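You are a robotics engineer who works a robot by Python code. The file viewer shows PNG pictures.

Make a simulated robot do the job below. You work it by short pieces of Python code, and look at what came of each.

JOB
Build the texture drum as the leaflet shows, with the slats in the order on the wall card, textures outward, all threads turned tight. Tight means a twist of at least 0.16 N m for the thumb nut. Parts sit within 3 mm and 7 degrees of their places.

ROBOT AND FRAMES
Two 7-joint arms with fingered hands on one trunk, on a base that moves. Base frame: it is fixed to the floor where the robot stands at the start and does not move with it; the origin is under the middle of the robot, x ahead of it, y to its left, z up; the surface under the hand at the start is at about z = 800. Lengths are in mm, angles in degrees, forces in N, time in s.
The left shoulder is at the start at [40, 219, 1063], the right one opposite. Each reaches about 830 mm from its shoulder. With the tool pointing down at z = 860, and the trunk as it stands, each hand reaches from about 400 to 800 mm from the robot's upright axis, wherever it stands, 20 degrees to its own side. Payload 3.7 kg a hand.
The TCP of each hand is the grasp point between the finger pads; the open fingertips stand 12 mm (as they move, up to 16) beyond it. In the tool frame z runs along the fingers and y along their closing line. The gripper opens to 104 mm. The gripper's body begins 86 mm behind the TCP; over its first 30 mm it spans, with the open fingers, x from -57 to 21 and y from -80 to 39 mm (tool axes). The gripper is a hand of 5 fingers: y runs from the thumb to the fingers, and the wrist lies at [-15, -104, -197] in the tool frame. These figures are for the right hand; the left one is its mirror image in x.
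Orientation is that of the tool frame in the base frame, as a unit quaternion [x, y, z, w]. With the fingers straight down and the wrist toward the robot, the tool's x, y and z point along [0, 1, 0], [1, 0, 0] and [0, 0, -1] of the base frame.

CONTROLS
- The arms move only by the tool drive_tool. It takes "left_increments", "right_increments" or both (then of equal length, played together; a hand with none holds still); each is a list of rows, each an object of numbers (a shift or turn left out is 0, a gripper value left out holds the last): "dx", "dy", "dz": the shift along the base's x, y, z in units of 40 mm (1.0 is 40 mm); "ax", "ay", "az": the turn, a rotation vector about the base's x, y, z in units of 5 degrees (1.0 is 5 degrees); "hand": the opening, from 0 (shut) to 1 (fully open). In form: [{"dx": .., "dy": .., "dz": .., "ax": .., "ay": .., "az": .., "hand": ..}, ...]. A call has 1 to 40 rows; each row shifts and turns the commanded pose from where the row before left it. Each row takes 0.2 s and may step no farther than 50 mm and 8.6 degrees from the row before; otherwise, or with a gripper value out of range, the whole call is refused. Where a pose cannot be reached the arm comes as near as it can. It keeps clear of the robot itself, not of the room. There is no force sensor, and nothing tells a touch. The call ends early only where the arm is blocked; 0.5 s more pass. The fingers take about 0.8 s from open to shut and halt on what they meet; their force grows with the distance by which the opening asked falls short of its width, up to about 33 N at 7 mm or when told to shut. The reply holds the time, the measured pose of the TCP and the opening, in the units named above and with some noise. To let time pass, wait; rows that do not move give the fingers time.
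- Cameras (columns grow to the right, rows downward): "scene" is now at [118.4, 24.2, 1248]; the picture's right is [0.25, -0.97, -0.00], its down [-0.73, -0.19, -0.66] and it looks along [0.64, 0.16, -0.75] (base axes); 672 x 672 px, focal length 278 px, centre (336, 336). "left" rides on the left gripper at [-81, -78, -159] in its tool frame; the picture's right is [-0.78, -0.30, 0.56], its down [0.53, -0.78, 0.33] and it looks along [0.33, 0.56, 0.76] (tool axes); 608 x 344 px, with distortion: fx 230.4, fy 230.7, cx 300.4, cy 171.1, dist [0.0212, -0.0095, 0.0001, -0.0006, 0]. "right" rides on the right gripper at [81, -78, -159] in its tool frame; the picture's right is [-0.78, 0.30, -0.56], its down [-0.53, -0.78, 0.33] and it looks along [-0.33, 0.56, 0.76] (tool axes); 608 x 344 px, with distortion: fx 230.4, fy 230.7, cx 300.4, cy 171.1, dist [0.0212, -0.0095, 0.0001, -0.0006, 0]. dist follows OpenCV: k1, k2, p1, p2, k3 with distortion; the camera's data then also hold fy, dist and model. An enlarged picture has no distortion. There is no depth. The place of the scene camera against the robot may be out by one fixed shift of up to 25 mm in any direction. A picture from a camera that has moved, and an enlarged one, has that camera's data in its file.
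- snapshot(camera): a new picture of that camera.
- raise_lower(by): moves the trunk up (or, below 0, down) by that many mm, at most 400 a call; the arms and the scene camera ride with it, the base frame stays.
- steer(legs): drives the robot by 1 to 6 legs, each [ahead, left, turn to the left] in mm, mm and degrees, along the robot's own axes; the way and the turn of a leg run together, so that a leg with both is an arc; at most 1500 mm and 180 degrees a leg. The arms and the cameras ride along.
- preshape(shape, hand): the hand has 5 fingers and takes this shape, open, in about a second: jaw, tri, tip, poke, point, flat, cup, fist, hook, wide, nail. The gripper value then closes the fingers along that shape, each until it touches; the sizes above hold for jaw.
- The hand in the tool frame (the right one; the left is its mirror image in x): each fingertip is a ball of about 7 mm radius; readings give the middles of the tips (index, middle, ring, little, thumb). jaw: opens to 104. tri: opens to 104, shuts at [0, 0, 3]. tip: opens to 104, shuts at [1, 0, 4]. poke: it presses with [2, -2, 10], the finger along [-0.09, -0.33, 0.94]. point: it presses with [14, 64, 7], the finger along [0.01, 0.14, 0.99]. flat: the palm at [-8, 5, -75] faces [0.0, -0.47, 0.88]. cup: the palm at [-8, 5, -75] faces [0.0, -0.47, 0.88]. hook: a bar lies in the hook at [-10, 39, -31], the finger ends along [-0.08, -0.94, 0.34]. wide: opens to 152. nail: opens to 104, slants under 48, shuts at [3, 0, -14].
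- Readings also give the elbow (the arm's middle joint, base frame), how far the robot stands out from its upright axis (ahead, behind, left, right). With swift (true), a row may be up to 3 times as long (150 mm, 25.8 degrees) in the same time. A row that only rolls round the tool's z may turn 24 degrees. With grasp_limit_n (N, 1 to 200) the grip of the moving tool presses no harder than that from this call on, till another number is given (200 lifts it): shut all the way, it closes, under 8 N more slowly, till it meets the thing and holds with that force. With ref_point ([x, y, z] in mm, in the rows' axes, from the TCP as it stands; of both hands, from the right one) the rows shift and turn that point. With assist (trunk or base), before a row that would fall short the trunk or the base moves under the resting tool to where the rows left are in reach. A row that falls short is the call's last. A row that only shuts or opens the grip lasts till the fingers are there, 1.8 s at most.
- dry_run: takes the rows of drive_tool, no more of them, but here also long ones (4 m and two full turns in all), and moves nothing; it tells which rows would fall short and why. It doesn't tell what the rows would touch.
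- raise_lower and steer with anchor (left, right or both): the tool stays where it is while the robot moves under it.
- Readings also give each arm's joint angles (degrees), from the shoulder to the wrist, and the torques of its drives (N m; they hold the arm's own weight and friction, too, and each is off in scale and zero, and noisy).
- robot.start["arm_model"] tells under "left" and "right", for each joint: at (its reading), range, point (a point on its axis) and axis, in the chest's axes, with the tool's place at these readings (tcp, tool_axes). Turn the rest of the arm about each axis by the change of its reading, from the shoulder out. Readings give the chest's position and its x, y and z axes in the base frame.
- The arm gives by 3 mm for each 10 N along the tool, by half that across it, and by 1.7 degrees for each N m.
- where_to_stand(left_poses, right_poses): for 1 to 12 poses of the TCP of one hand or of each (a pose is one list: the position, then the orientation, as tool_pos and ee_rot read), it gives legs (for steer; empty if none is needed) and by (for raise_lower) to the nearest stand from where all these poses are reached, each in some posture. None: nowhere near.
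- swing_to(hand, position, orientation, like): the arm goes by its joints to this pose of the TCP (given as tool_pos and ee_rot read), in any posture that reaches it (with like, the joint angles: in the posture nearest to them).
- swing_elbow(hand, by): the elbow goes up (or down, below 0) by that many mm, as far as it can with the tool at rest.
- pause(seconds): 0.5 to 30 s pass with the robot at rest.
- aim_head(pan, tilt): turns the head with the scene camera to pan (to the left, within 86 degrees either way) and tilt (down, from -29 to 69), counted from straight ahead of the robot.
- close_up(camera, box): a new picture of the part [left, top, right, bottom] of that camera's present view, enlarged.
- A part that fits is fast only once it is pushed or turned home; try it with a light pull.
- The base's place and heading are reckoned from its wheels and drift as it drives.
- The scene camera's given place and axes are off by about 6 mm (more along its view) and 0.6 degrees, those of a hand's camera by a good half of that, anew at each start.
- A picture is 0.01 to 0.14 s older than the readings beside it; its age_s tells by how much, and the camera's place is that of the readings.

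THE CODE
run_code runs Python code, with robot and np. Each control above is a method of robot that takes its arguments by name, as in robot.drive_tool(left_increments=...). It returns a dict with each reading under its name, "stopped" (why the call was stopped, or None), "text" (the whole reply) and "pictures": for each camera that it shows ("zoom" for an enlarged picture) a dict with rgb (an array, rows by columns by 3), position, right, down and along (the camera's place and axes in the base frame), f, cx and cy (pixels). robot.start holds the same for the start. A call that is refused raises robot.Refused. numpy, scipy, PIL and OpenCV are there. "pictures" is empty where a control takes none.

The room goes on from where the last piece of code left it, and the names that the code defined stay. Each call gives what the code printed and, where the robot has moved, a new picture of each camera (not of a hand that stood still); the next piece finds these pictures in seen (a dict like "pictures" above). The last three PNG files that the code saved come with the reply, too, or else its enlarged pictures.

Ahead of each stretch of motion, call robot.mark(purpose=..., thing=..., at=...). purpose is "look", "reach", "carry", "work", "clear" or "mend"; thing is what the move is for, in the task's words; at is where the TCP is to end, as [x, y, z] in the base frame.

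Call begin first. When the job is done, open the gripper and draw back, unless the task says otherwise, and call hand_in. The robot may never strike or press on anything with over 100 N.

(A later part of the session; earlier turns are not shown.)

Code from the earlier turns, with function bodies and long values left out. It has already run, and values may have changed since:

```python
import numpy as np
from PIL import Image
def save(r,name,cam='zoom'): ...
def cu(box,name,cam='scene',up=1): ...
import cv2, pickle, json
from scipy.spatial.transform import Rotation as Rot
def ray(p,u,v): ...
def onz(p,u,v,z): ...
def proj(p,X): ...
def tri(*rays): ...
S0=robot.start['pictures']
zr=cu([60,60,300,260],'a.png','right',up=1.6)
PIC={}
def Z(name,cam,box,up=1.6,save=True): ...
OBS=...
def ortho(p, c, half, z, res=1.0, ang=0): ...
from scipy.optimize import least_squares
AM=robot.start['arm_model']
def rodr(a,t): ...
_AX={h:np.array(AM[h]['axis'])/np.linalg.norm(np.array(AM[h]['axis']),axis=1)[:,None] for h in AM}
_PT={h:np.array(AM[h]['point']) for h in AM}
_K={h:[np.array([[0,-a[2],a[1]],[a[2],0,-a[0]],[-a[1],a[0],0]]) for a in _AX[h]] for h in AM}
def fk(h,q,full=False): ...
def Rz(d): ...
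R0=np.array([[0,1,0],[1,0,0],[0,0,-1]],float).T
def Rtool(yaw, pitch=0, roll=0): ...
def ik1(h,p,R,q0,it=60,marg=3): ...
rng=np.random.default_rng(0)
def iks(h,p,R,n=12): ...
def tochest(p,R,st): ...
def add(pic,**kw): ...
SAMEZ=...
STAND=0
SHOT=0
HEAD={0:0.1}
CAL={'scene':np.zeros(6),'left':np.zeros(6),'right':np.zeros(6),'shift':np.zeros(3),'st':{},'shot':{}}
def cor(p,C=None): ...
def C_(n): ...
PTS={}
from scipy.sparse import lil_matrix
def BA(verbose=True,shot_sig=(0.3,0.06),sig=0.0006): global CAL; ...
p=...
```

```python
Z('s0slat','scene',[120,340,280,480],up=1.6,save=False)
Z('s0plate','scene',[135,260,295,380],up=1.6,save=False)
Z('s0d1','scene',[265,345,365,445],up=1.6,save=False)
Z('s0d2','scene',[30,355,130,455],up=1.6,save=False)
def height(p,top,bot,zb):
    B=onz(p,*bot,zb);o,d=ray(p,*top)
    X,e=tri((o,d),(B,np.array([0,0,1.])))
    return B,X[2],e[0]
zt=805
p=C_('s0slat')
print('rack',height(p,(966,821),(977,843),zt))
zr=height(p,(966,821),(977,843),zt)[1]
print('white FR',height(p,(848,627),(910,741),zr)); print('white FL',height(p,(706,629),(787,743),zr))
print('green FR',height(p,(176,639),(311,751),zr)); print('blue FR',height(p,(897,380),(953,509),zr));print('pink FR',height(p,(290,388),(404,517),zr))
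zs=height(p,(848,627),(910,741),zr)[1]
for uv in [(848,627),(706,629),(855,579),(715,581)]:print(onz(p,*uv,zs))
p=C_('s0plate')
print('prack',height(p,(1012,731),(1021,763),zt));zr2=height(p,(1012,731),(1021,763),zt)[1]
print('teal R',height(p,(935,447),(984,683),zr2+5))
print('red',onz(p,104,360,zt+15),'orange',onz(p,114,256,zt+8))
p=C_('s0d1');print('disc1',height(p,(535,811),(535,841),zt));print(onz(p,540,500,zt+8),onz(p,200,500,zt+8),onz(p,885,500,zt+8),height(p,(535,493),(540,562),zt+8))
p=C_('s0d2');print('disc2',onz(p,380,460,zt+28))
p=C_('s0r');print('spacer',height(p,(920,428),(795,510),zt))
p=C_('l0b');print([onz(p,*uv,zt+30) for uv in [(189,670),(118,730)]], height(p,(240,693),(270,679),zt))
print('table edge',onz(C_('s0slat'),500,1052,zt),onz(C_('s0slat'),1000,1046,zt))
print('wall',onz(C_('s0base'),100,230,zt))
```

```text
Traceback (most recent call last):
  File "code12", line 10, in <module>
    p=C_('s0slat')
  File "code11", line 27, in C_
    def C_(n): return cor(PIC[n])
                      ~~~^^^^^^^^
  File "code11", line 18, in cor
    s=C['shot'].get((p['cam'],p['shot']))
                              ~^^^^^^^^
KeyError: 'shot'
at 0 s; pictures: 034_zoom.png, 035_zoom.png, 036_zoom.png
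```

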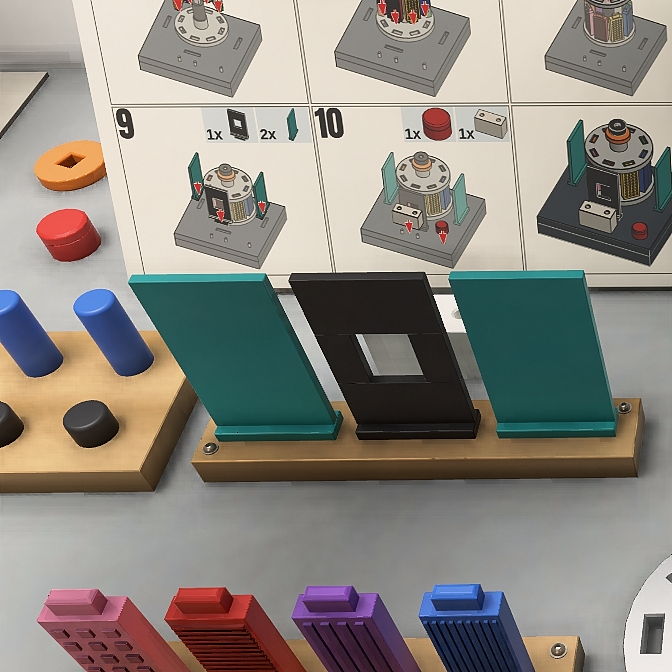

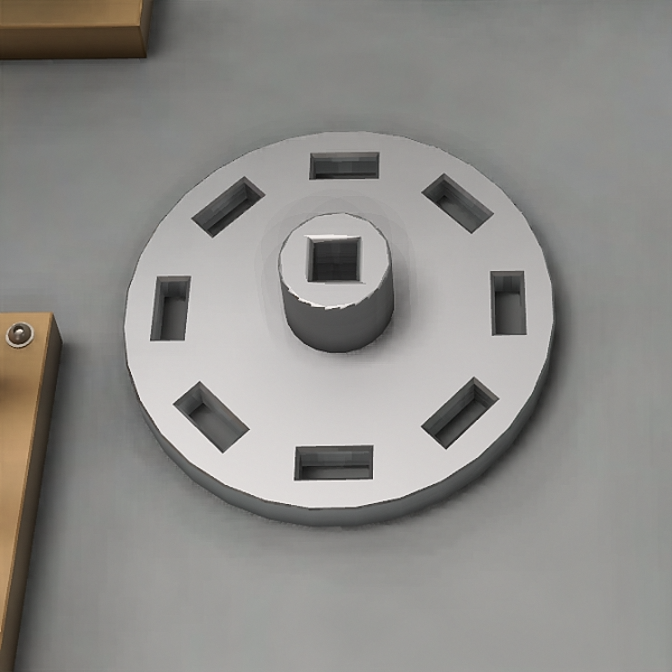

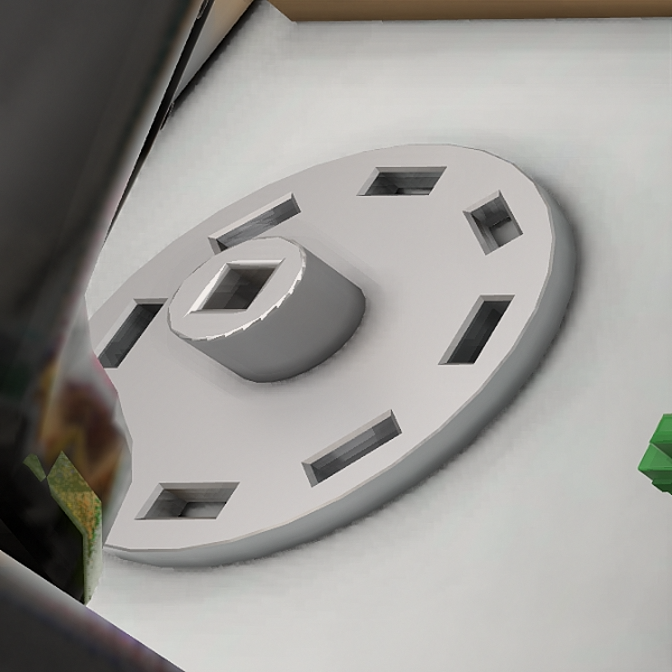

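```python
_Z=Z
def Z(name,cam,box,up=1.6,save=True):
    p=_Z(name,cam,box,up,save);p['stand']=STAND;p['shot']=SHOT;return p
for p in PIC.values(): p['stand']=0;p['shot']=0
zt=805
p=C_('s0slat')
print('rack',height(p,(966,821),(977,843),zt))
zr=height(p,(966,821),(977,843),zt)[1]
print('white FR',height(p,(848,627),(910,741),zr)); print('white FL',height(p,(706,629),(787,743),zr))
print('green FR',height(p,(176,639),(311,751),zr)); print('blue FR',height(p,(897,380),(953,509),zr));print('pink FR',height(p,(290,388),(404,517),zr))
zs=height(p,(848,627),(910,741),zr)[1]
for uv in [(848,627),(706,629),(855,579),(715,581)]:print(onz(p,*uv,zs))
p=C_('s0plate')
print('prack',height(p,(1012,731),(1021,763),zt));zr2=height(p,(1012,731),(1021,763),zt)[1]
print('teal R',height(p,(935,447),(984,683),zr2+5))
print('red',onz(p,104,360,zt+15),'orange',onz(p,114,256,zt+8))
p=C_('s0d1');print('disc1',height(p,(535,811),(535,841),zt));print(onz(p,540,500,zt+8),onz(p,200,500,zt+8),onz(p,885,500,zt+8),height(p,(535,493),(540,562),zt+8))
p=C_('s0d2');print('disc2',onz(p,380,460,zt+28))
p=C_('s0r');print('spacer',height(p,(920,428),(795,510),zt))
p=C_('l0b');print([onz(p,*uv,zt+30) for uv in [(189,670),(118,730)]], height(p,(240,693),(270,679),zt))
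print('table edge',onz(C_('s0slat'),500,1052,zt),onz(C_('s0slat'),1000,1046,zt))
print('wall',onz(C_('s0base'),100,230,zt))
```

```text
rack (array([227.07, 159.24, 805.  ]), np.float64(818.4000096215188), 0.11626729969364588)
white FR (array([240.1 , 178.22, 818.4 ]), np.float64(876.4948725122762), 0.2495656877082826)
white FL (array([232.95, 204.31, 818.4 ]), np.float64(877.4570483514253), 0.0692326151626758)
green FR (array([205.3 , 304.91, 818.4 ]), np.float64(876.4710744341334), 0.03827150125938645)
blue FR (array([294.17, 192.55, 818.4 ]), np.float64(877.4748261410924), 0.1265324842679261)
pink FR (array([259.51, 319.23, 818.4 ]), np.float64(877.2787956528334), 0.07802621909030812)
[240.49 177.91 876.49]
[233.15 204.88 876.49]
[250.07 181.15 876.49]
[242.69 208.21 876.49]
prack (array([413.75, 197.4 , 805.  ]), np.float64(819.8181233098204), 0.2766196351766267)
teal R (array([424.3 , 209.84, 824.82]), np.float64(914.809510010322), 0.6092803808351462)
red [488.35 554.63 820.  ] orange [545.94 599.91 813.  ]
disc1 (array([292.73, 103.46, 805.  ]), np.float64(814.9882208975171), 0.29601749554705636)
[343.46 117.97 813.  ] [330.12 170.03 813.  ] [357.    65.17 813.  ] (array([333.  , 114.72, 813.  ]), np.float64(833.7257956950317), 0.221944263550177)
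disc2 [222.9  495.59 833.  ]
spacer (array([ 572.29, -449.6 ,  805.  ]), np.float64(839.0384280520229), 0.9608101554015267)
[array([464.6 , 305.63, 835.  ]), array([456.28, 338.37, 835.  ])] (array([454.23, 292.35, 805.  ]), np.float64(832.6461586888694), 0.3122853434379747)
table edge [164.26 236.96 805.  ] [190.84 138.02 805.  ]
wall [825.57 -11.91 805.  ]
at 0 s; pictures: none, as the robot has not moved
```

```python
TA=15.1
eu=np.array([np.cos(np.radians(TA)),np.sin(np.radians(TA)),0]);ev=np.array([-eu[1],eu[0],0])
def uv_(P):return np.array([P@eu,P@ev,P[2]])
def xy_(u,v,z=0):return u*eu+v*ev+np.array([0,0,z])
def onplane(p,u,v,P0,n):
    o,d=ray(p,u,v);return o+d*((np.array(P0)-o)@n)/(d@n)
W0=np.array([825.57,-11.91,805])
print('wall',uv_(W0),'lf',uv_(PTS['lfTR']),uv_(PTS['lfBR']))
print('card TL',uv_(onplane(C_('s0card'),60,132,W0,eu)),'TR',uv_(onplane(C_('l0card'),610,337,W0,eu)),'circle top',uv_(onplane(C_('s0card'),365,275,W0,eu)))
for k,P in dict(shaft=PTS['tip'],white=np.array([241.6,193,876]),pink=np.array([260,335,876.]),nut=PTS['nut'],br=PTS['br'],sp=np.array([572,-450,839.]),d1=np.array([343,118,813.]),d2=np.array([223,496,813.]),red=np.array([488,555,820.]),org=np.array([546,600,813.]),wb=np.array([460,322,835.]),teal=np.array([420,235,915.])).items():print(k,uv_(P))
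import time
def yawscan(h,P,st,roll=0,yaws=range(-210,151,15),n=5):
    s=''
    for y in yaws:
        p,R=tochest(P,Rtool(y,0,roll),st)
        w=p+R@np.array([15 if h=='left' else -15,-104,-197]);sh=_PT[h][1]
        if np.linalg.norm(w-sh)>606: s+='.';continue
        ok=False
        lo,hi=np.array(AM[h]['range']).T
        for k in range(n):
            q,e=ik1(h,p,R,np.array(AM[h]['at']) if k==0 else rng.uniform(lo,hi),it=40)
            if e<1: ok=True;break
        s+='#' if ok else 'x'
    return s
t0=time.time()
print(' '*34+''.join('|' if y%90==0 else ' ' for y in range(-210,151,15)),'(-180,-90,0,90)')
for (u,v,hd,zc) in [(50,-200,15,1063),(50,-200,15,1200),(50,-300,15,1200),(50,-300,15,1130),(50,-400,15,1200),(30,-250,0,1200)]:
    b=xy_(u,v);st=(b[0],b[1],hd,zc)
    print((u,v,hd,zc),'white ',yawscan('left',[241,193,868],st),'pink',yawscan('left',[260,335,868],st),'drum',yawscan('left',[629,-119,912],st),'R',yawscan('right',[629,-119,912],st))
print(time.time()-t0)
```

```text
wall [ 793.96 -226.56  805.  ] lf [ 726.86  -55.68 1065.63] [575.43 -53.88 807.3 ]
card TL [ 793.96  280.44 1111.74] TR [ 793.96   89.35 1113.34] circle top [ 793.96  183.46 1068.35]
shaft [ 576.1  -278.64  976.38]
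white [283.54 123.4  876.  ]
pink [338.29 255.7  876.  ]
nut [ 727.16 -333.65  817.53]
br [ 475.37 -460.79  811.6 ]
sp [ 435.02 -583.47  839.  ]
d1 [361.9   24.57 813.  ]
d2 [344.51 420.78 813.  ]
red [615.73 408.71 820.  ]
org [683.45 437.05 813.  ]
wb [528.   191.05 835.  ]
teal [466.72 117.47 915.  ]
                                    |     |     |     |     (-180,-90,0,90)
(50, -200, 15, 1063) white  ##x#########xxxxxxxxxxxx# pink ##################xx##### drum .......#############x.... R x#....x################x#
(50, -200, 15, 1200) white  x#############xxxxxxxx### pink ######################### drum .......#############x.... R ##....##############x#x##
(50, -300, 15, 1200) white  #################xxxx#### pink ######################### drum ......#################.. R .........#############x#.
(50, -300, 15, 1130) white  ################xxxxxxx## pink ######################### drum ......#################x. R #........###########x####
(50, -400, 15, 1200) white  ###x##################### pink ####x#.....############## drum ##..##################### R ...........xx######xx#x..
(30, -250, 0, 1200) white  #x#############xxxxxxxx## pink ######################### drum ....####################. R ...........x##########...
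9.423297643661499
at 0 s; pictures: none, as the robot has not moved
```

```python
LAST=dict(robot.start)
def upd(r):
    global LAST,SHOT
    if 'left_tool_pos' in r: LAST=dict(r); SHOT+=1
    if r.get('stopped'): print('STOPPED:',r['stopped'])
    return r
def Rm(h,r=None): return Rot.from_quat((r or LAST)[h+'_ee_rot']).as_matrix()
def Pm(h,r=None): return np.array((r or LAST)[h+'_tool_pos'],float)
YAW={'left':0.,'right':0.}
def ypr(R,near=0):
    y=R[:,1];yaw=np.degrees(np.arctan2(y[1],y[0]));yaw+=360*np.round((near-yaw)/360)
    pitch=np.degrees(np.arcsin(y[2]))
    M=Rtool(yaw,pitch,0).T@R
    return np.array([yaw,pitch,np.degrees(np.arctan2(M[0,2],M[0,0]))])
def pose(h): return np.r_[Pm(h),ypr(Rm(h),YAW[h])]
CMD={h:pose(h) for h in YAW}
def Rof(s): return Rtool(*s[3:6])
def dense(start,wps,blend=30,v=40,w=7.5):
    W=[np.array(start,float)]+[np.array(x,float) for x in wps]
    sc=np.r_[1,1,1,[v/w]*3]
    L=lambda d:max(np.linalg.norm(d[:3]),np.linalg.norm(d[3:6])*v/w,1e-6)
    out=[W[0]];seg=[0.]
    bl=blend if hasattr(blend,'__len__') else [blend]*len(W)
    cur=W[0];cs=0.
    for i in range(1,len(W)):
        a,b=W[i-1],W[i]
        if i<len(W)-1:
            c=W[i+1];f1=min(.5,bl[i-1]/L(b-a));f2=min(.5,bl[i-1]/L(c-b))
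            p0=b+(a-b)*f1;p2=b+(c-b)*f2
            for t in np.linspace(0,1,40)[1:]:out.append(cur+(p0-cur)*t);seg.append(cs+(i-f1-cs)*t)
            for t in np.linspace(0,1,30)[1:]:out.append((1-t)**2*p0+2*t*(1-t)*b+t*t*p2);seg.append(i-f1+(f1+f2)*t)
            cur=p2;cs=i+f2
        else:
            for t in np.linspace(0,1,40)[1:]:out.append(cur+(b-cur)*t);seg.append(cs+(i-cs)*t)
    return np.array(out),np.array(seg)
def plan(h,wps,v=40,w=7.5,blend=30,vs=None,n=None,ease=True,start=None):
    # vs: speed limit (mm/row) for each leg
    s0=CMD[h] if start is None else start
    D,seg=dense(s0,[x[:6] for x in wps],blend,v,w)
    Rs=Rot.from_matrix(np.array([Rof(s) for s in D]))
    ang=np.degrees((Rs[1:]*Rs[:-1].inv()).magnitude());ds=np.linalg.norm(np.diff(D[:,:3],axis=0),axis=1)
    ln=np.maximum(np.maximum(ds,ang*v/w),1e-9)
    vl=np.full(len(ln),float(v))
    if vs is not None:
        k=np.minimum(seg[:-1].astype(int),len(wps)-1);vl=np.minimum(v,np.array(vs,float)[k])
    if ease:
        A=22.
        vl[0]=min(vl[0],10);vl[-1]=min(vl[-1],8)
        for i in range(1,len(vl)):vl[i]=min(vl[i],np.sqrt(vl[i-1]**2+2*A*ln[i]))
        for i in range(len(vl)-2,-1,-1):vl[i]=min(vl[i],np.sqrt(vl[i+1]**2+2*A*ln[i]))
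    T=np.r_[0,np.cumsum(ln/vl)]
    N=max(1,int(np.ceil(T[-1]-1e-6)));N=max(N,n or 0)
    tt=np.linspace(0,T[-1],N+1)
    S=np.stack([np.interp(tt,T,D[:,k]) for k in range(6)],1)
    return S,np.interp(tt,T,seg)
def rows_of(S,hand=None):
    rows=[]
    for i in range(1,len(S)):
        d=(S[i,:3]-S[i-1,:3])/40;a=np.degrees(Rot.from_matrix(Rof(S[i])@Rof(S[i-1]).T).as_rotvec())/5
        r=dict(zip(['dx','dy','dz','ax','ay','az'],[round(float(x),5) for x in np.r_[d,a]]))
        if hand is not None and hand[i] is not None:r['hand']=float(hand[i])
        rows.append(r)
    return rows
def mkrows(h,wps,hand=None,hand_at=0,**kw):
    S,seg=plan(h,wps,**kw)
    H=[None]*len(S)
    if hand is not None:
        for i in range(1,len(S)):
            if seg[i]>=hand_at:H[i]=hand
    return S,rows_of(S,H)
def dry(h,wps,**kw):
    S,rows=mkrows(h,wps,**kw)
    if len(rows)>40:
        S=S[np.unique(np.linspace(0,len(S)-1,41).round().astype(int))];rows=rows_of(S)
    r=robot.dry_run(**{h+'_increments':rows});print(len(rows),'rows:',r['text']);return r
def status(h):
    print(h,'pose',pose(h),'err',pose(h)-CMD[h],'w',LAST[h+'_width'],'q',np.round(LAST[h+'_joint angles']),'elb',np.round(LAST[h+'_elbow']),'t',LAST['t'])
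def send(rowsd,Sd,limit=None,**extra):
    N=len(next(iter(rowsd.values())));k=int(np.ceil(N/40));cuts=np.linspace(0,N,k+1).round().astype(int)
    for a,b in zip(cuts[:-1],cuts[1:]):
        kw={h+'_increments':r[a:b] for h,r in rowsd.items()}
        if limit is not None:kw['grasp_limit_n']=limit
        r=upd(robot.drive_tool(**kw,**extra))
        for h in rowsd:
            YAW[h]=Sd[h][b][3];CMD[h]=Sd[h][b].copy()
        if r['stopped']:
            print(r['text'][:600])
            for h in rowsd:CMD[h]=pose(h)
            break
    for h in rowsd:status(h)
    return r
def go(h,wps,limit=None,sync=False,**kw):
    if sync:CMD[h]=pose(h)
    S,rows=mkrows(h,wps,**kw)
    return send({h:rows},{h:S},limit)
def go2(wl,wr,kl={},kr={}):
    n=max(len(plan('left',wl,**{k:v for k,v in kl.items() if 'hand' not in k})[0]),len(plan('right',wr,**{k:v for k,v in kr.items() if 'hand' not in k})[0]))-1
    Sl,rl=mkrows('left',wl,n=n,**kl);Sr,rr=mkrows('right',wr,n=n,**kr)
    return send({'left':rl,'right':rr},{'left':Sl,'right':Sr})
def grip(h,val,limit=None):
    kw={h+'_increments':[{'hand':float(val)}]}
    if limit is not None:kw['grasp_limit_n']=limit
    r=upd(robot.drive_tool(**kw));status(h);print(LAST[h+'_fingertips']);return r
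def mark(purpose,thing,at): robot.mark(purpose=purpose,thing=thing,at=[round(float(x),1) for x in at[:3]])
print(CMD)
dry('left',[[602,378,1062,30,0,0]])
dry('left',[[602,378,1062,20,10,0]])
import inspect
print([m for m in dir(robot) if not m.startswith('_')])
```

```text
{'left': array([ 534.3 ,  198.  , 1061.8 ,    0.08,   -0.08,    0.08]), 'right': array([ 498.5 , -225.  , 1103.1 ,    0.  ,   -0.16,    0.  ])}
7 rows: every row is in reach
left fingertips at the last pose, as now bent (base frame): [[655.0, 402.0, 1059.0], [647.0, 418.0, 1058.0], [640.0, 433.0, 1062.0], [629.0, 444.0, 1081.0], [550.0, 349.0, 1060.0]]
7 rows: every row is in reach
left fingertips at the last pose, as now bent (base frame): [[658.0, 393.0, 1070.0], [653.0, 409.0, 1069.0], [647.0, 425.0, 1073.0], [636.0, 437.0, 1091.0], [547.0, 359.0, 1050.0]]
['Refused', 'start']
at 0 s; pictures: scene
```

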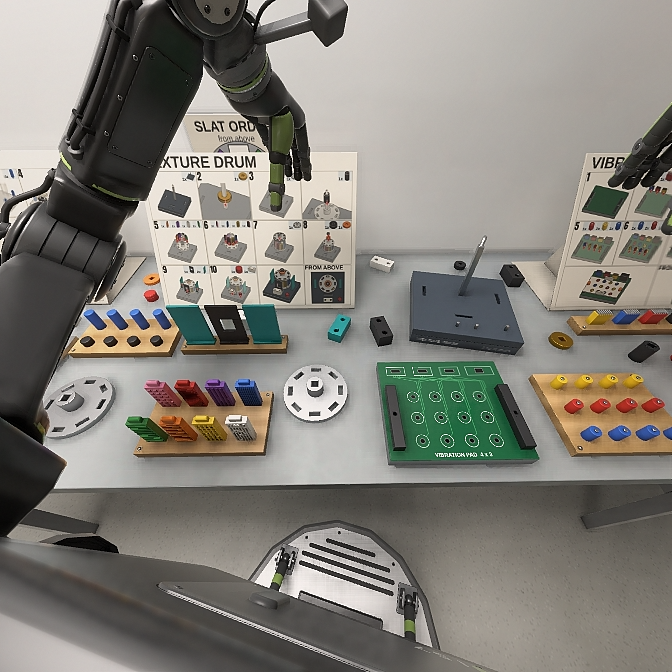

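```python
def trunk(by):
    z0=LAST['chest position'][2]
    r=upd(robot.raise_lower(by=by))
    for h in CMD: CMD[h]=pose(h)
    print(LAST['chest position'],LAST['trunk travel left (down, up)'],CMD);return r
mark('look','wall card',[602,378,1202])
trunk(140)
def snap(name,cam):
    p=dict(robot.snapshot(camera=cam)['pictures'][cam]);p.update(cam=cam,stand=STAND,shot=SHOT);PIC[name]=p;return p
Z('r1b','right',[60,110,300,280],up=2.4,save=False)
Z('l1b','left',[400,100,608,300],up=2.4,save=False)
Z('s1b','scene',[310,270,550,510],up=2,save=False)
go('left',[[602,378,CMD['left'][2],30,0,0]])
Z('l2card','left',[280,20,560,260],up=2.4)
```

```text
[3.6, 0.4, 1202.1] [-440.0, 31.0] {'left': array([ 534.6 ,  200.2 , 1200.8 ,    0.16,   -0.08,    0.08]), 'right': array([ 499.  , -224.  , 1241.5 ,    0.  ,   -0.16,    0.  ])}
left pose [ 604.5   377.   1200.8    30.1     0.06   -0.1 ] err [ 2.5  -1.    0.    0.1   0.06 -0.1 ] w 103.9 q [  93.   44.  -55.   73.   49. -102.   44.] elb [ 278.  429. 1230.] t 4.4
at 4 s; pictures: scene, right, left, l2card.png
```

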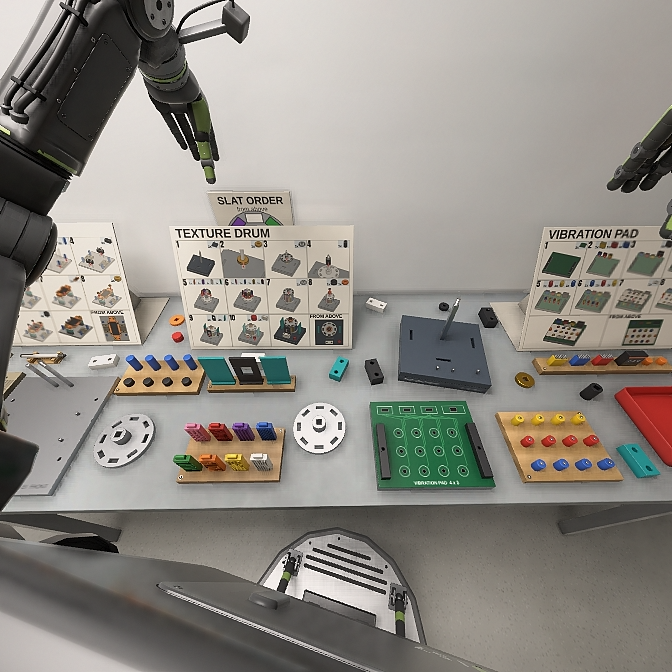

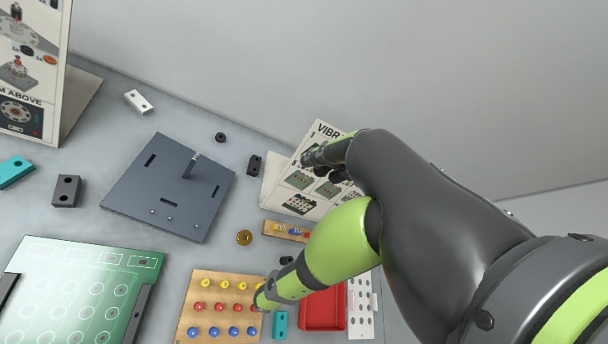

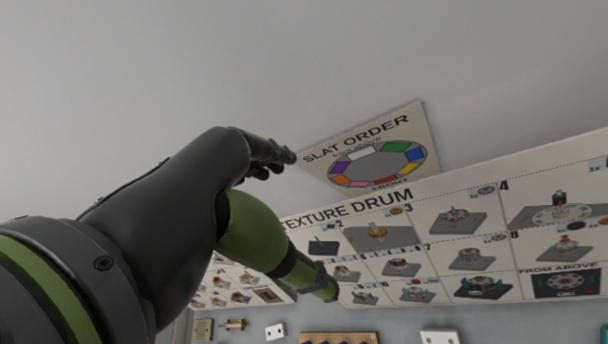

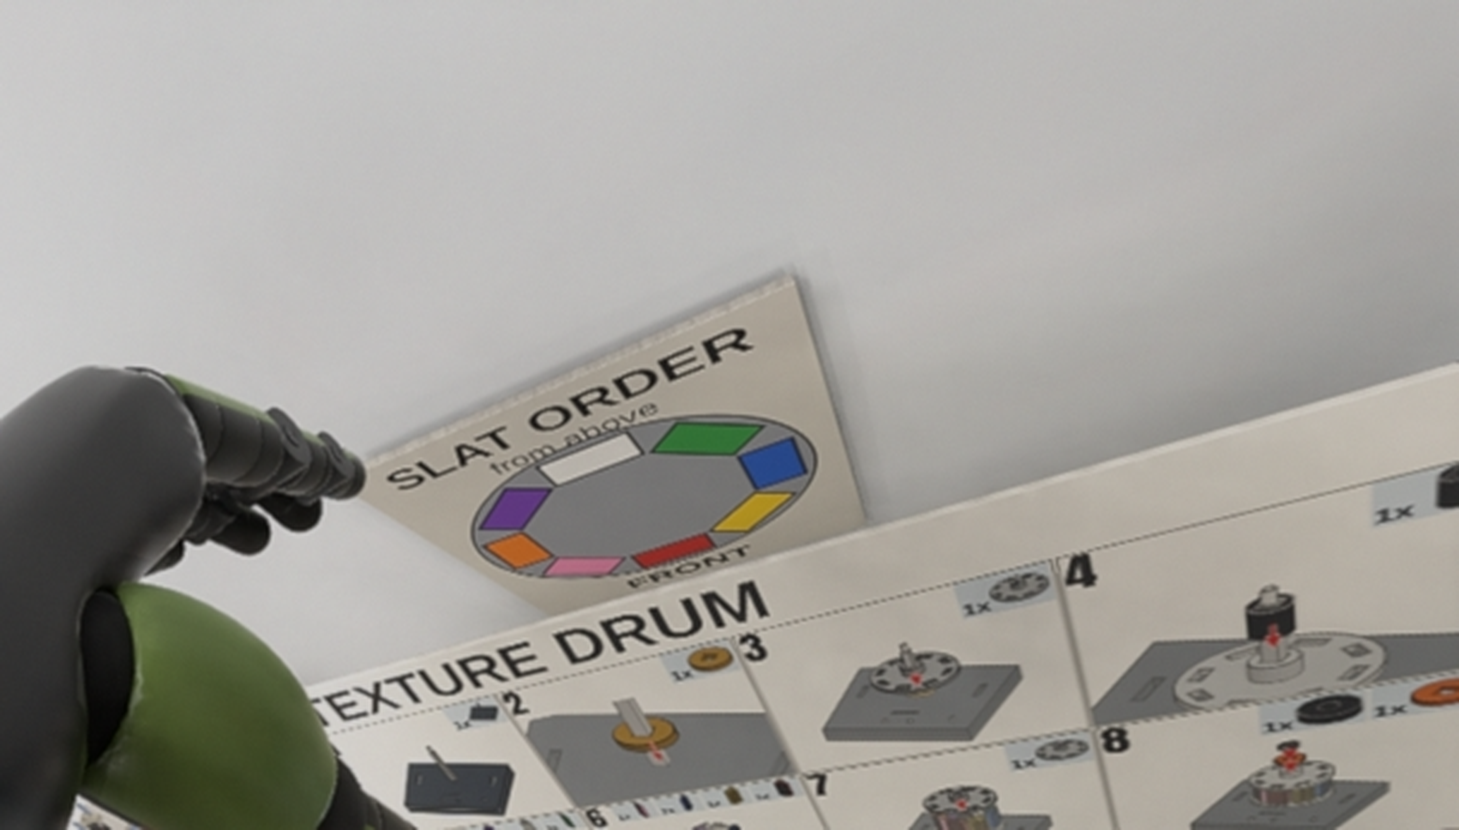

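```python
def camR(p): 
    R=np.array([p['right'],p['down'],p['along']],float).T;U,_,Vt=np.linalg.svd(R);return U@Vt
for h in ['left','right']:
    for p,r in [(S0[h],robot.start),(snap('tmp',h),LAST)]:
        R=Rm(h,r);print(h,R.T@(p['position']-Pm(h,r)),np.round(R.T@camR(p),3).ravel())
print(LAST['text'])
Z('s2lf','scene',[240,220,360,320],up=1.6)
Z('s2left','scene',[80,290,250,410],up=1.8)
Z('l2wb','left',[250,280,480,344],up=2.4)
```

```text
left [ -79.87  -78.04 -157.6 ] [-0.78  0.54  0.33 -0.3  -0.78  0.56  0.56  0.33  0.76]
left [ -80.29  -79.16 -159.24] [-0.78  0.54  0.34 -0.3  -0.78  0.56  0.56  0.33  0.76]
right [  84.4   -78.85 -158.18] [-0.78 -0.53 -0.33  0.29 -0.78  0.56 -0.56  0.34  0.76]
right [  82.    -78.05 -157.48] [-0.78 -0.54 -0.33  0.29 -0.78  0.56 -0.56  0.33  0.76]
t: 4.4
left_tool_pos: [604.5, 377.0, 1200.8]
left_ee_rot: [0.499, 0.866, 0.0, 0.001]
left_width: 103.9
left_shape: jaw
left_fingertips: [[-6.2, 58.1, 3.5], [11.3, 59.3, 4.3], [28.4, 59.9, 0.2], [43.4, 57.5, -19.6], [0.6, -58.3, 2.1]]
left_joint angles: [93.0, 43.9, -54.9, 73.2, 49.1, -101.5, 43.8]
left_joint torques: [12.18, 0.65, 4.03, 3.2, -0.64, 0.61, -0.13]
left_elbow: [278.0, 428.6, 1230.0]
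right_tool_pos: [498.3, -222.8, 1244.6]
right_ee_rot: [0.707, 0.707, -0.001, -0.001]
right_width: 103.7
right_shape: jaw
right_fingertips: [[5.8, 57.9, 3.4], [-11.1, 58.9, 4.0], [-28.0, 58.8, -0.3], [-43.0, 56.8, -18.5], [0.2, -59.7, 2.2]]
right_joint angles: [97.1, 43.9, -52.3, 100.2, -109.0, 108.4, -133.9]
right_joint torques: [13.02, -1.03, 4.4, -0.52, -0.76, -0.67, 0.07]
right_elbow: [276.0, -430.0, 1250.1]
left joints allow a turn about the tool's z of: [80.0, -70.0]
trunk travel left (down, up): [-440.0, 31.0]
robot x, y, heading: [2.8, 1.1, 0.1]
stands out: [668.0, 311.0, 503.0, 506.0]
chest position: [4.1, 1.5, 1206.8]
chest axes: [[1.0, 0.0, -0.0028], [0.0, 1.0, -0.0003], [0.0028, 0.0003, 1.0]]
head pan, tilt: [14.3, 48.5]
at 4 s; pictures: s2lf.png, s2left.png, l2wb.png
```

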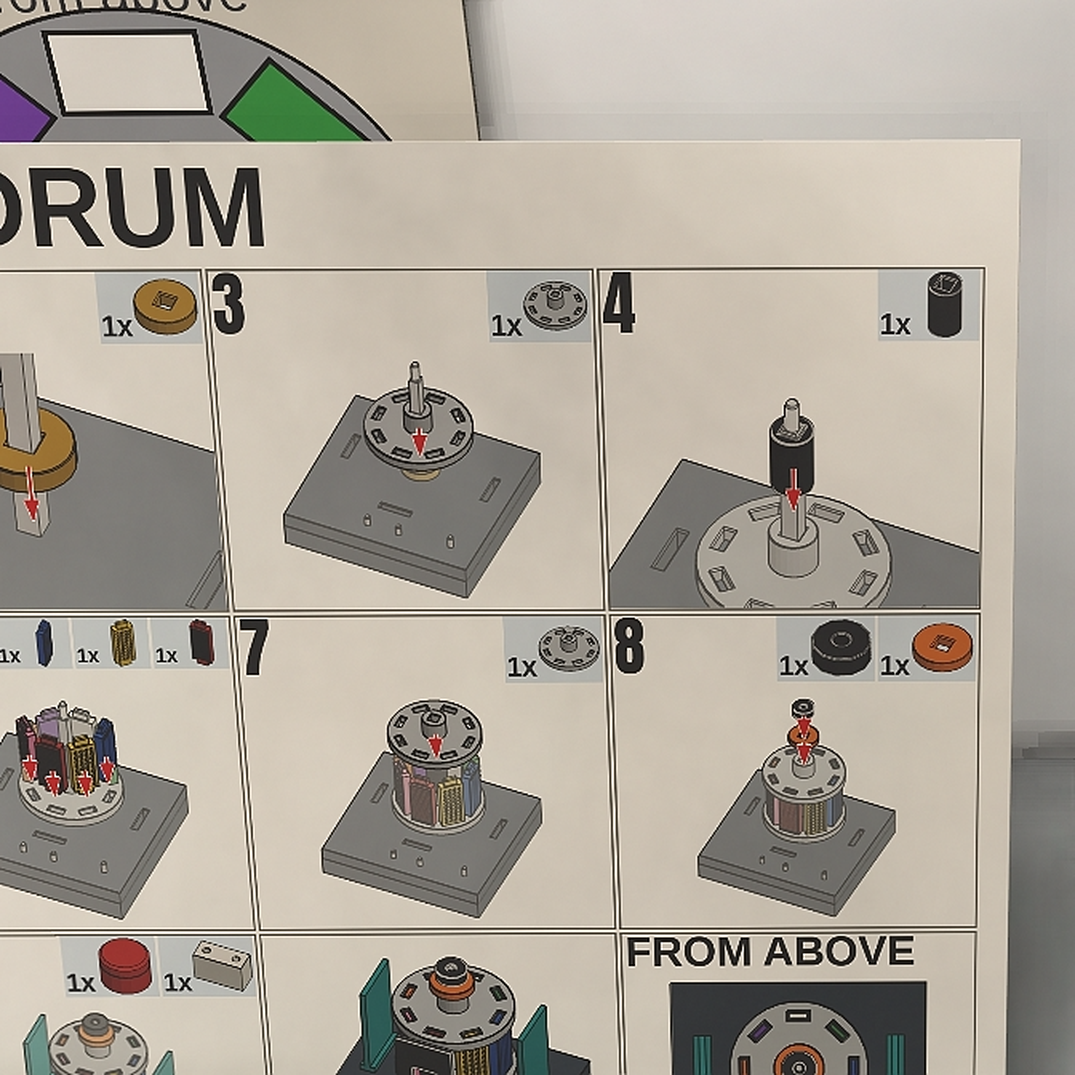

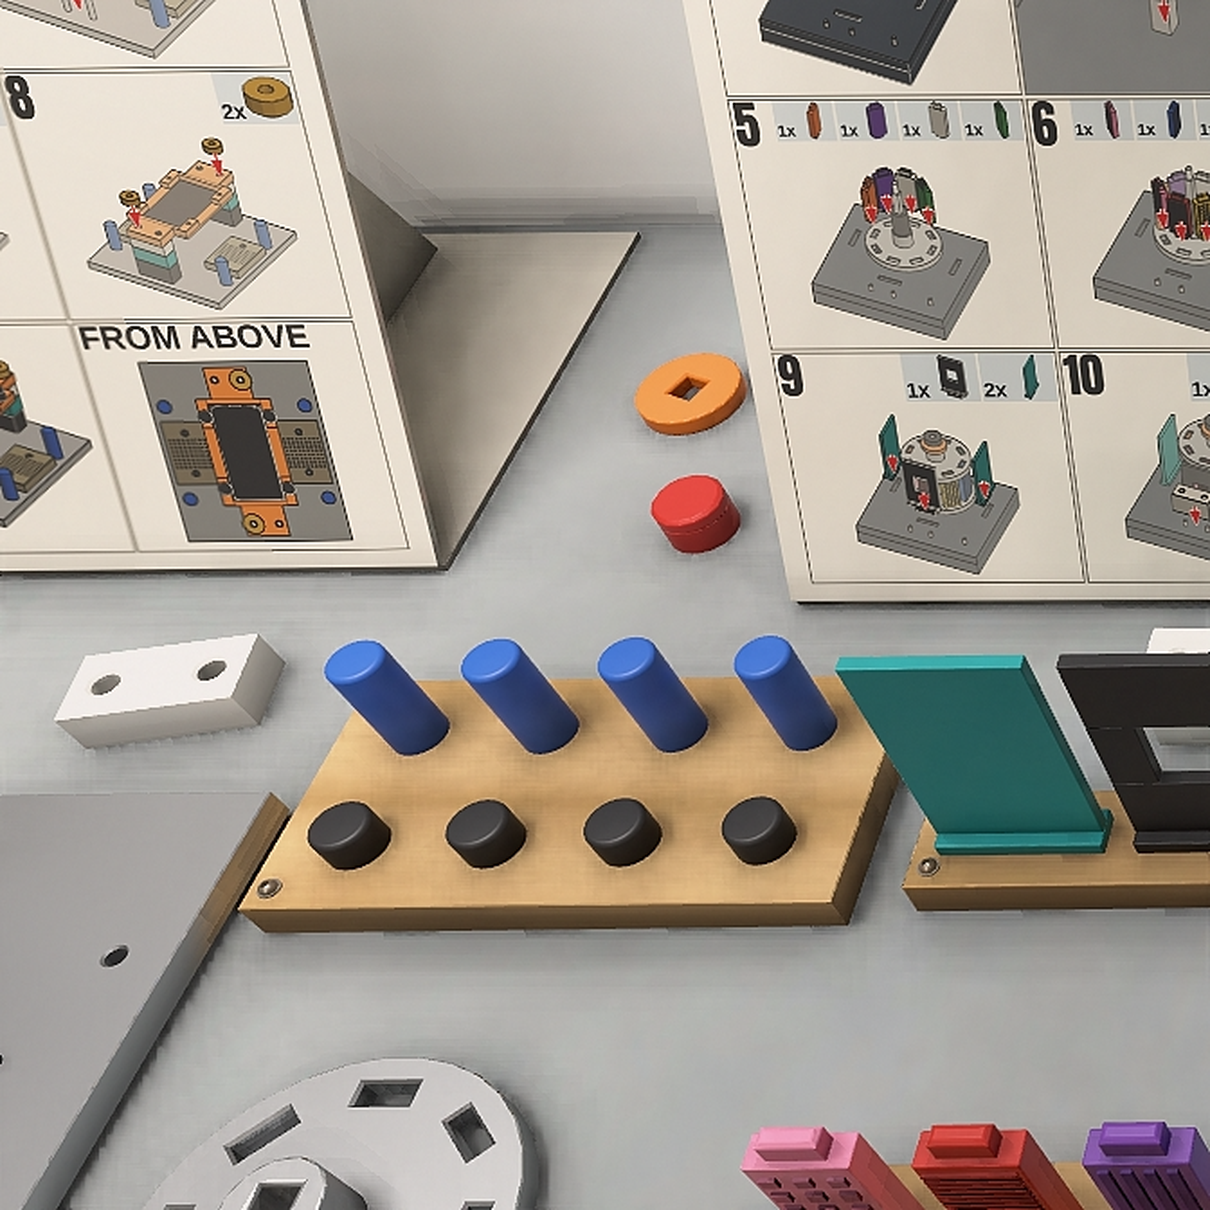

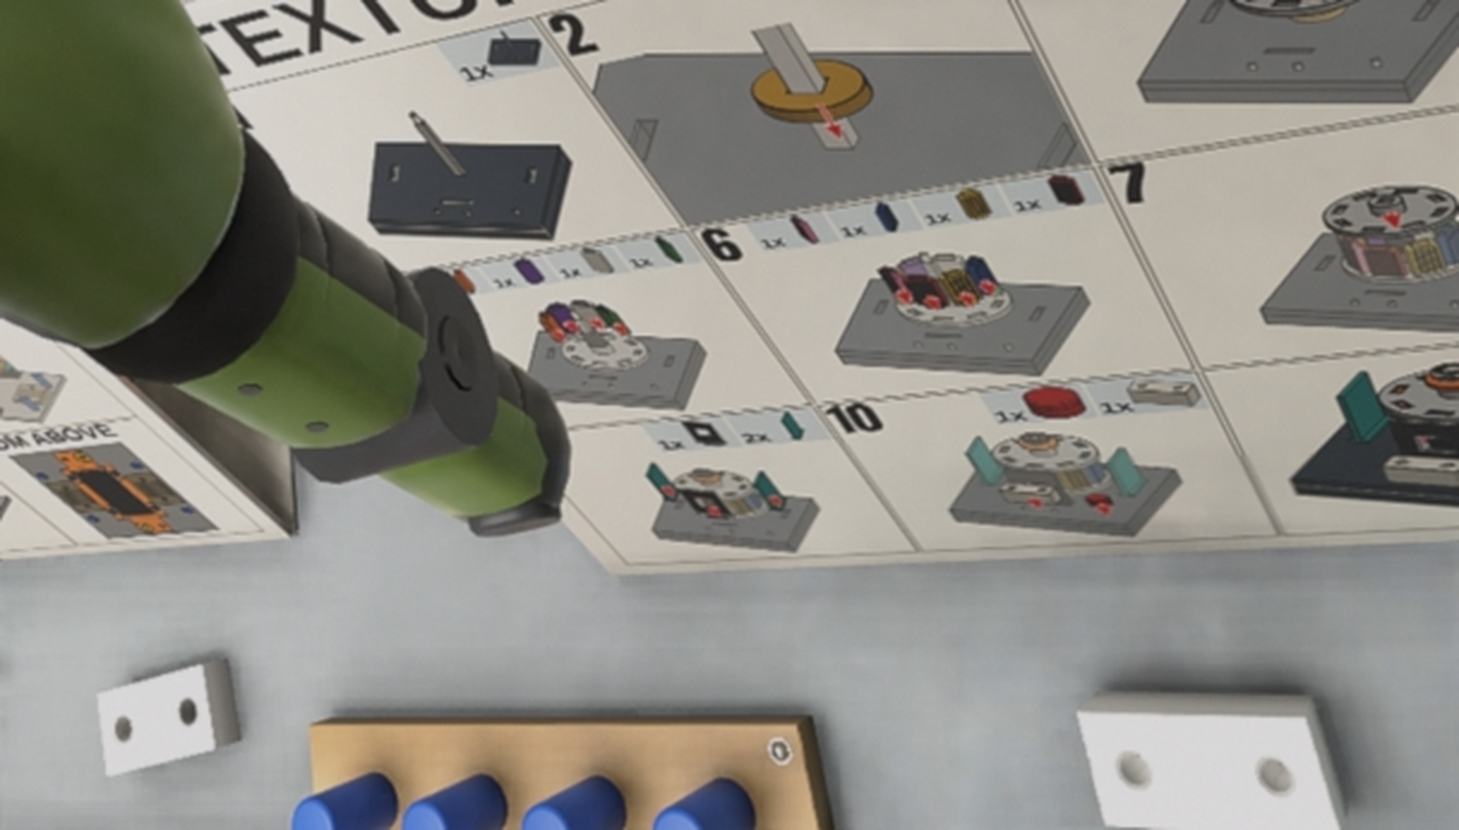

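```python
from scipy.ndimage import map_coordinates,gaussian_filter
def circ(c,r,a0=0,a1=360,n=48):
    a=np.radians(np.linspace(a0,a1,n));return np.array(c,float)+r*np.stack([np.cos(a),np.sin(a),0*a],1)
def line(a,b,n=8,m=.1): 
    t=np.linspace(m,1-m,n)[:,None];return np.array(a,float)*(1-t)+np.array(b,float)*t
def rect(c,a,b,yaw,n=6,m=.12,sides=(0,1,2,3)):
    M=Rz(yaw);P=[np.array(c,float)+M@np.array([sx*a/2,sy*b/2,0]) for sx,sy in [(1,1),(-1,1),(-1,-1),(1,-1)]]
    return [line(P[i],P[(i+1)%4],n,m) for i in sides]   # sides: 0 left(+y),1 front(-x),2 right,3 back
def cyl(p,c,r,z0,z1,top=True,bot=True,sil=True):
    o=p['position'];d=o[:2]-np.array(c[:2]);a=np.degrees(np.arctan2(d[1],d[0]));L=[]
    if top:L.append(circ([c[0],c[1],z1],r))
    if bot:L.append(circ([c[0],c[1],z0],r,a-70,a+70,20))
    if sil:
        b=np.degrees(np.arccos(min(1,r/np.linalg.norm(d))))
        for s in(-1,1):
            e=np.array([c[0]+r*np.cos(np.radians(a+s*b)),c[1]+r*np.sin(np.radians(a+s*b))]);L.append(line([*e,z0],[*e,z1],8,.15))
    return L
def _pp(n): return C_(n) if isinstance(n,str) else n
def fit(pics,model,x0,free=None,ranges=(14,8,4,3),prior=None,verbose=True,blur=1.2):
    P=[_pp(n) for n in pics];x=np.array(x0,float);free=list(range(len(x))) if free is None else list(free)
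    G=[gaussian_filter(np.sqrt(p['rgb'].astype(np.float32)+4),(blur,blur,0)) for p in P]
    for rg in ranges:
        T=[]
        for p,g in zip(P,G):
            uv=[];nn=[]
            for L in model(x,p):
                q=proj(p,L);t=np.gradient(q,axis=0);t/=np.linalg.norm(t,axis=1)[:,None]+1e-9
                uv.append(q);nn.append(np.stack([-t[:,1],t[:,0]],1))
            uv=np.vstack(uv);nn=np.vstack(nn);s=np.arange(-rg-1,rg+1.01,.25);tt=np.stack([nn[:,1],-nn[:,0]],1)
            I=0
            for o in(-2,0,2):
                Q=uv[:,None]+s[None,:,None]*nn[:,None]+o*tt[:,None]
                I=I+np.stack([map_coordinates(g[...,c],[Q[...,1],Q[...,0]],order=1,mode='nearest') for c in range(3)],-1)/3
            D=np.linalg.norm(I[:,8:]-I[:,:-8],axis=2);ss=s[4:-4]
            k=(D*np.exp(-.5*(ss/(rg*1.0))**2)).argmax(1);mag=D[np.arange(len(k)),k]
            ok=(mag>.12)&(k>0)&(k<len(ss)-1)&(uv[:,0]>3)&(uv[:,1]>3)&(uv[:,0]<g.shape[1]-4)&(uv[:,1]<g.shape[0]-4)
            T.append((uv+ss[k][:,None]*nn,nn,ok))
        def res(y):
            z=x.copy();z[free]=y
            r=[(((proj(p,np.vstack(model(z,p)))-t[0])*t[1]).sum(1))[t[2]] for p,t in zip(P,T)]
            if prior is not None:r.append((z-np.array(x0,float))[free]/np.array(prior,float)[free])
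            return np.concatenate(r)
        s=least_squares(res,x[free],loss='cauchy',f_scale=max(1,rg/4));x[free]=s.x
    if verbose:print('fit',x,'n',len(s.fun),'med',round(float(np.median(np.abs(s.fun))),2),'in',round(float(np.mean(np.abs(s.fun)<1.5)),2))
    return x
def overlay(n,lines,col=(255,0,255),crop=None,size=None,dots=True):
    p=_pp(n);im=p['rgb'].copy();Q=[proj(p,L).reshape(-1,2) for L in lines];s=1;x0=y0=0
    if crop is not None:
        A=np.vstack(Q);c=(A.min(0)+A.max(0))/2;h=(A.max(0)-A.min(0)).max()/2+crop
        size=size or 600;s=size/(2*h);x0,y0=c-h
        im=cv2.warpAffine(im,np.array([[s,0,-x0*s],[0,s,-y0*s]]),(size,size),flags=cv2.INTER_CUBIC)
    for q in Q:
        q=((q-[x0,y0])*s*16).round().astype(np.int32)
        if dots or len(q)==1:
            for a in q:cv2.circle(im,tuple(int(v) for v in a),22,col,-1,cv2.LINE_AA,4)
        else: cv2.polylines(im,[q],False,col,1,cv2.LINE_AA,4)
    return im
def show(ims,name='a.png',cols=None):
    cols=cols or len(ims);H=max(i.shape[0] for i in ims);W=max(i.shape[1] for i in ims);rows=-(-len(ims)//cols)
    o=np.zeros((H*rows,W*cols,3),np.uint8)
    for k,i in enumerate(ims):o[k//cols*H:k//cols*H+i.shape[0],k%cols*W:k%cols*W+i.shape[1]]=i
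    Image.fromarray(o).save(name)
def m_wash(x,p): # cx,cy,ztop,r,h,sq,yaw
    return cyl(p,x[:2],x[3],x[2]-x[4],x[2],sil=x[4]>12)+rect([x[0],x[1],x[2]],x[5],x[5],x[6])
xw=fit(['s0r','r0base'],m_wash,[579,-321,813,18,8,13,15])
xs=fit(['s0r'],m_wash,[572,-450,841,11,36,13,15],free=[0,1,3,4,5,6])
def m_disc(x,p): # cx,cy,ztop,yaw,R,rs,a,b,rh,hh,sq,th
    L=[circ([x[0],x[1],x[2]],x[4],n=72)]+cyl(p,x[:2],x[4],x[2]-x[11],x[2],top=False,sil=False)
    for k in range(8):
        a=x[3]+45*k;L+=rect(np.array([x[0],x[1],x[2]])+Rz(a)@[x[5],0,0],x[6],x[7],a)
    L+=cyl(p,x[:2],x[8],x[2],x[2]+x[9])+rect([x[0],x[1],x[2]+x[9]],x[10],x[10],x[3])
    return L
xd=fit(['s0d1'],m_disc,[343.5,118,814,15,54,42,9,19,14,20,13,9],free=[0,1,3,4,5,6,7,8,9,10,11])
xd2=fit(['s0d2'],m_disc,np.r_[223,496,xd[2:]],free=[0,1,3],ranges=(30,20,14,8,4));xd2=fit(['s0d2'],m_disc,xd2,free=[0,1,3,4,5,6,7,8,9,10,11],ranges=(5,3))
show([overlay(n,m(x,C_(n)),crop=20,size=500) for n,m,x in [('s0r',m_wash,xw),('r0base',m_wash,xw),('s0r',m_wash,xs),('s0d1',m_disc,xd),('s0d2',m_disc,xd2)]],cols=3)
```

```text
fit [ 578.44 -320.47  811.96   19.11   -0.12   11.47   23.18] n 182 med 0.45 in 0.88
fit [ 569.38 -448.58  841.     11.75   37.     13.08   48.56] n 108 med 0.26 in 0.9
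fit [345.08 117.96 814.    15.44  53.89  42.65   8.64  18.55  13.44  21.24  12.45  11.05] n 391 med 0.26 in 0.96
fit [222.3  492.95 814.    15.02  53.89  42.65   8.64  18.55  13.44  21.24  12.45  11.05] n 383 med 0.43 in 0.8
fit [222.3  492.97 814.    15.02  53.94  42.7    8.69  18.63  13.51  21.38  11.78  11.23] n 379 med 0.26 in 0.89
at 4 s; pictures: a.png
```

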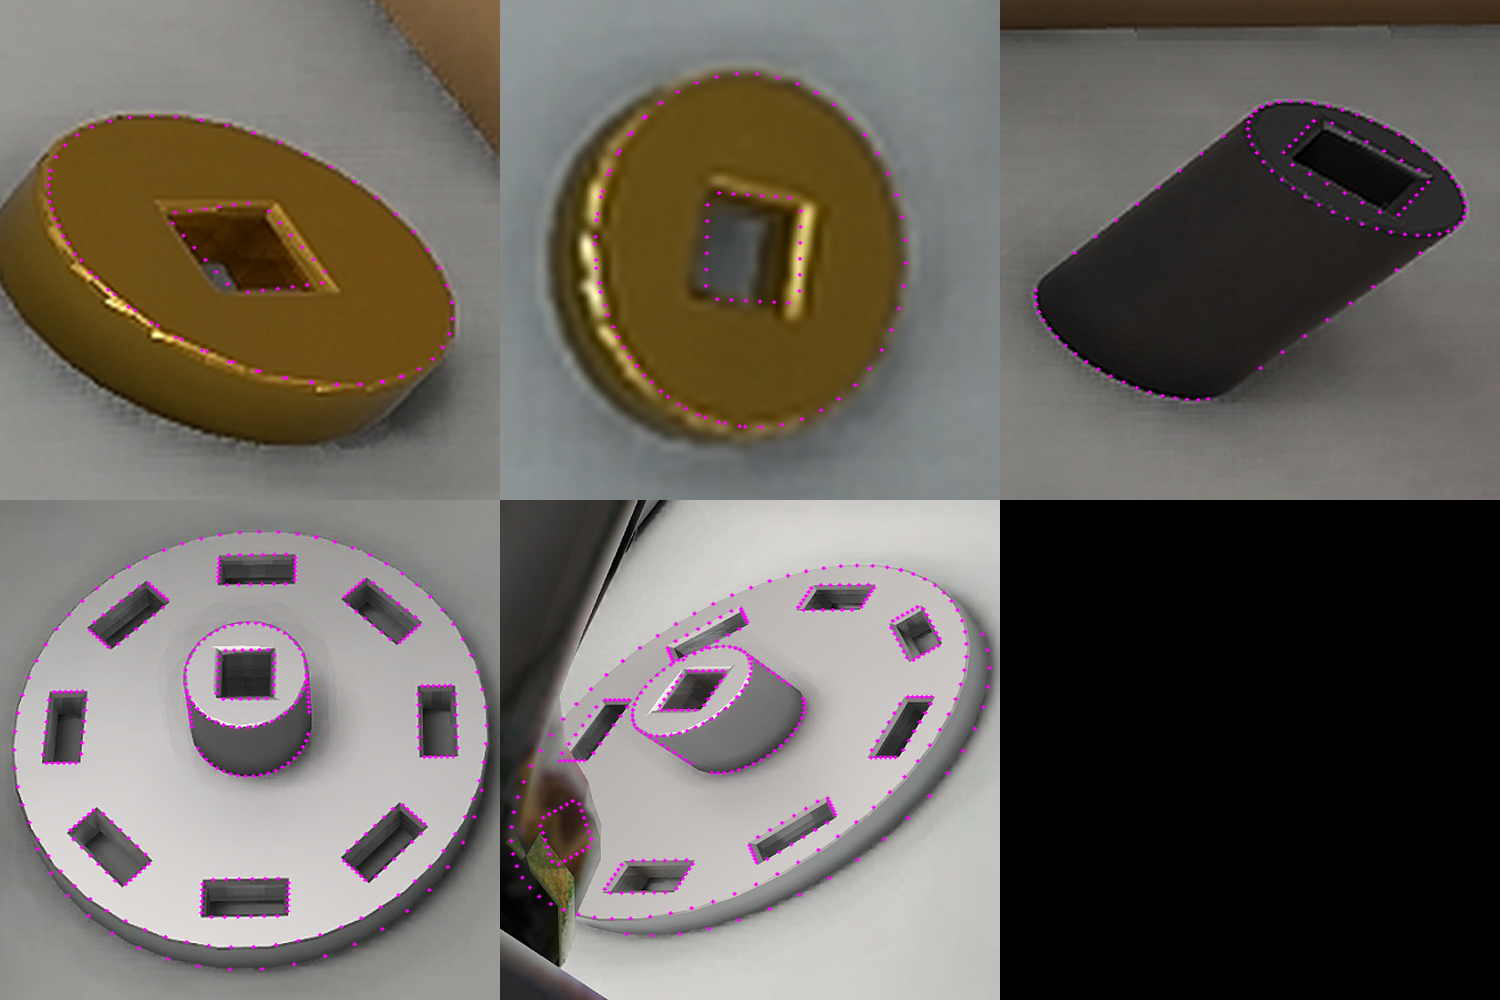

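```python
Z('s2hand','scene',[110,30,270,190],up=1.3)
mark('reach','brass washer',[578,-320,815])
r=upd(robot.preshape(shape='nail',hand='right'));print(LAST['right_fingertips'],LAST['right_width'])
mark('reach','lower disc',[345,118,830])
r=upd(robot.preshape(shape='tri',hand='left'));print(LAST['left_fingertips'],LAST['left_width'])
Z('s3hand','scene',[110,30,270,190],up=1.3)
Z('s3handr','scene',[560,100,672,250],up=1.3)
```

```text
[[0.8, 57.4, 1.8], [-8.9, -2.8, -43.4], [-24.8, -6.3, -51.5], [-36.5, -9.1, -55.4], [0.2, -59.7, 2.2]] 97.8
[[-7.9, 57.8, 3.6], [9.3, 59.1, 4.1], [25.1, -8.1, -51.2], [35.6, -9.1, -55.2], [0.6, -58.3, 2.1]] 102.3
at 7 s; pictures: scene, right, s2hand.png, s3hand.png, s3handr.png
```

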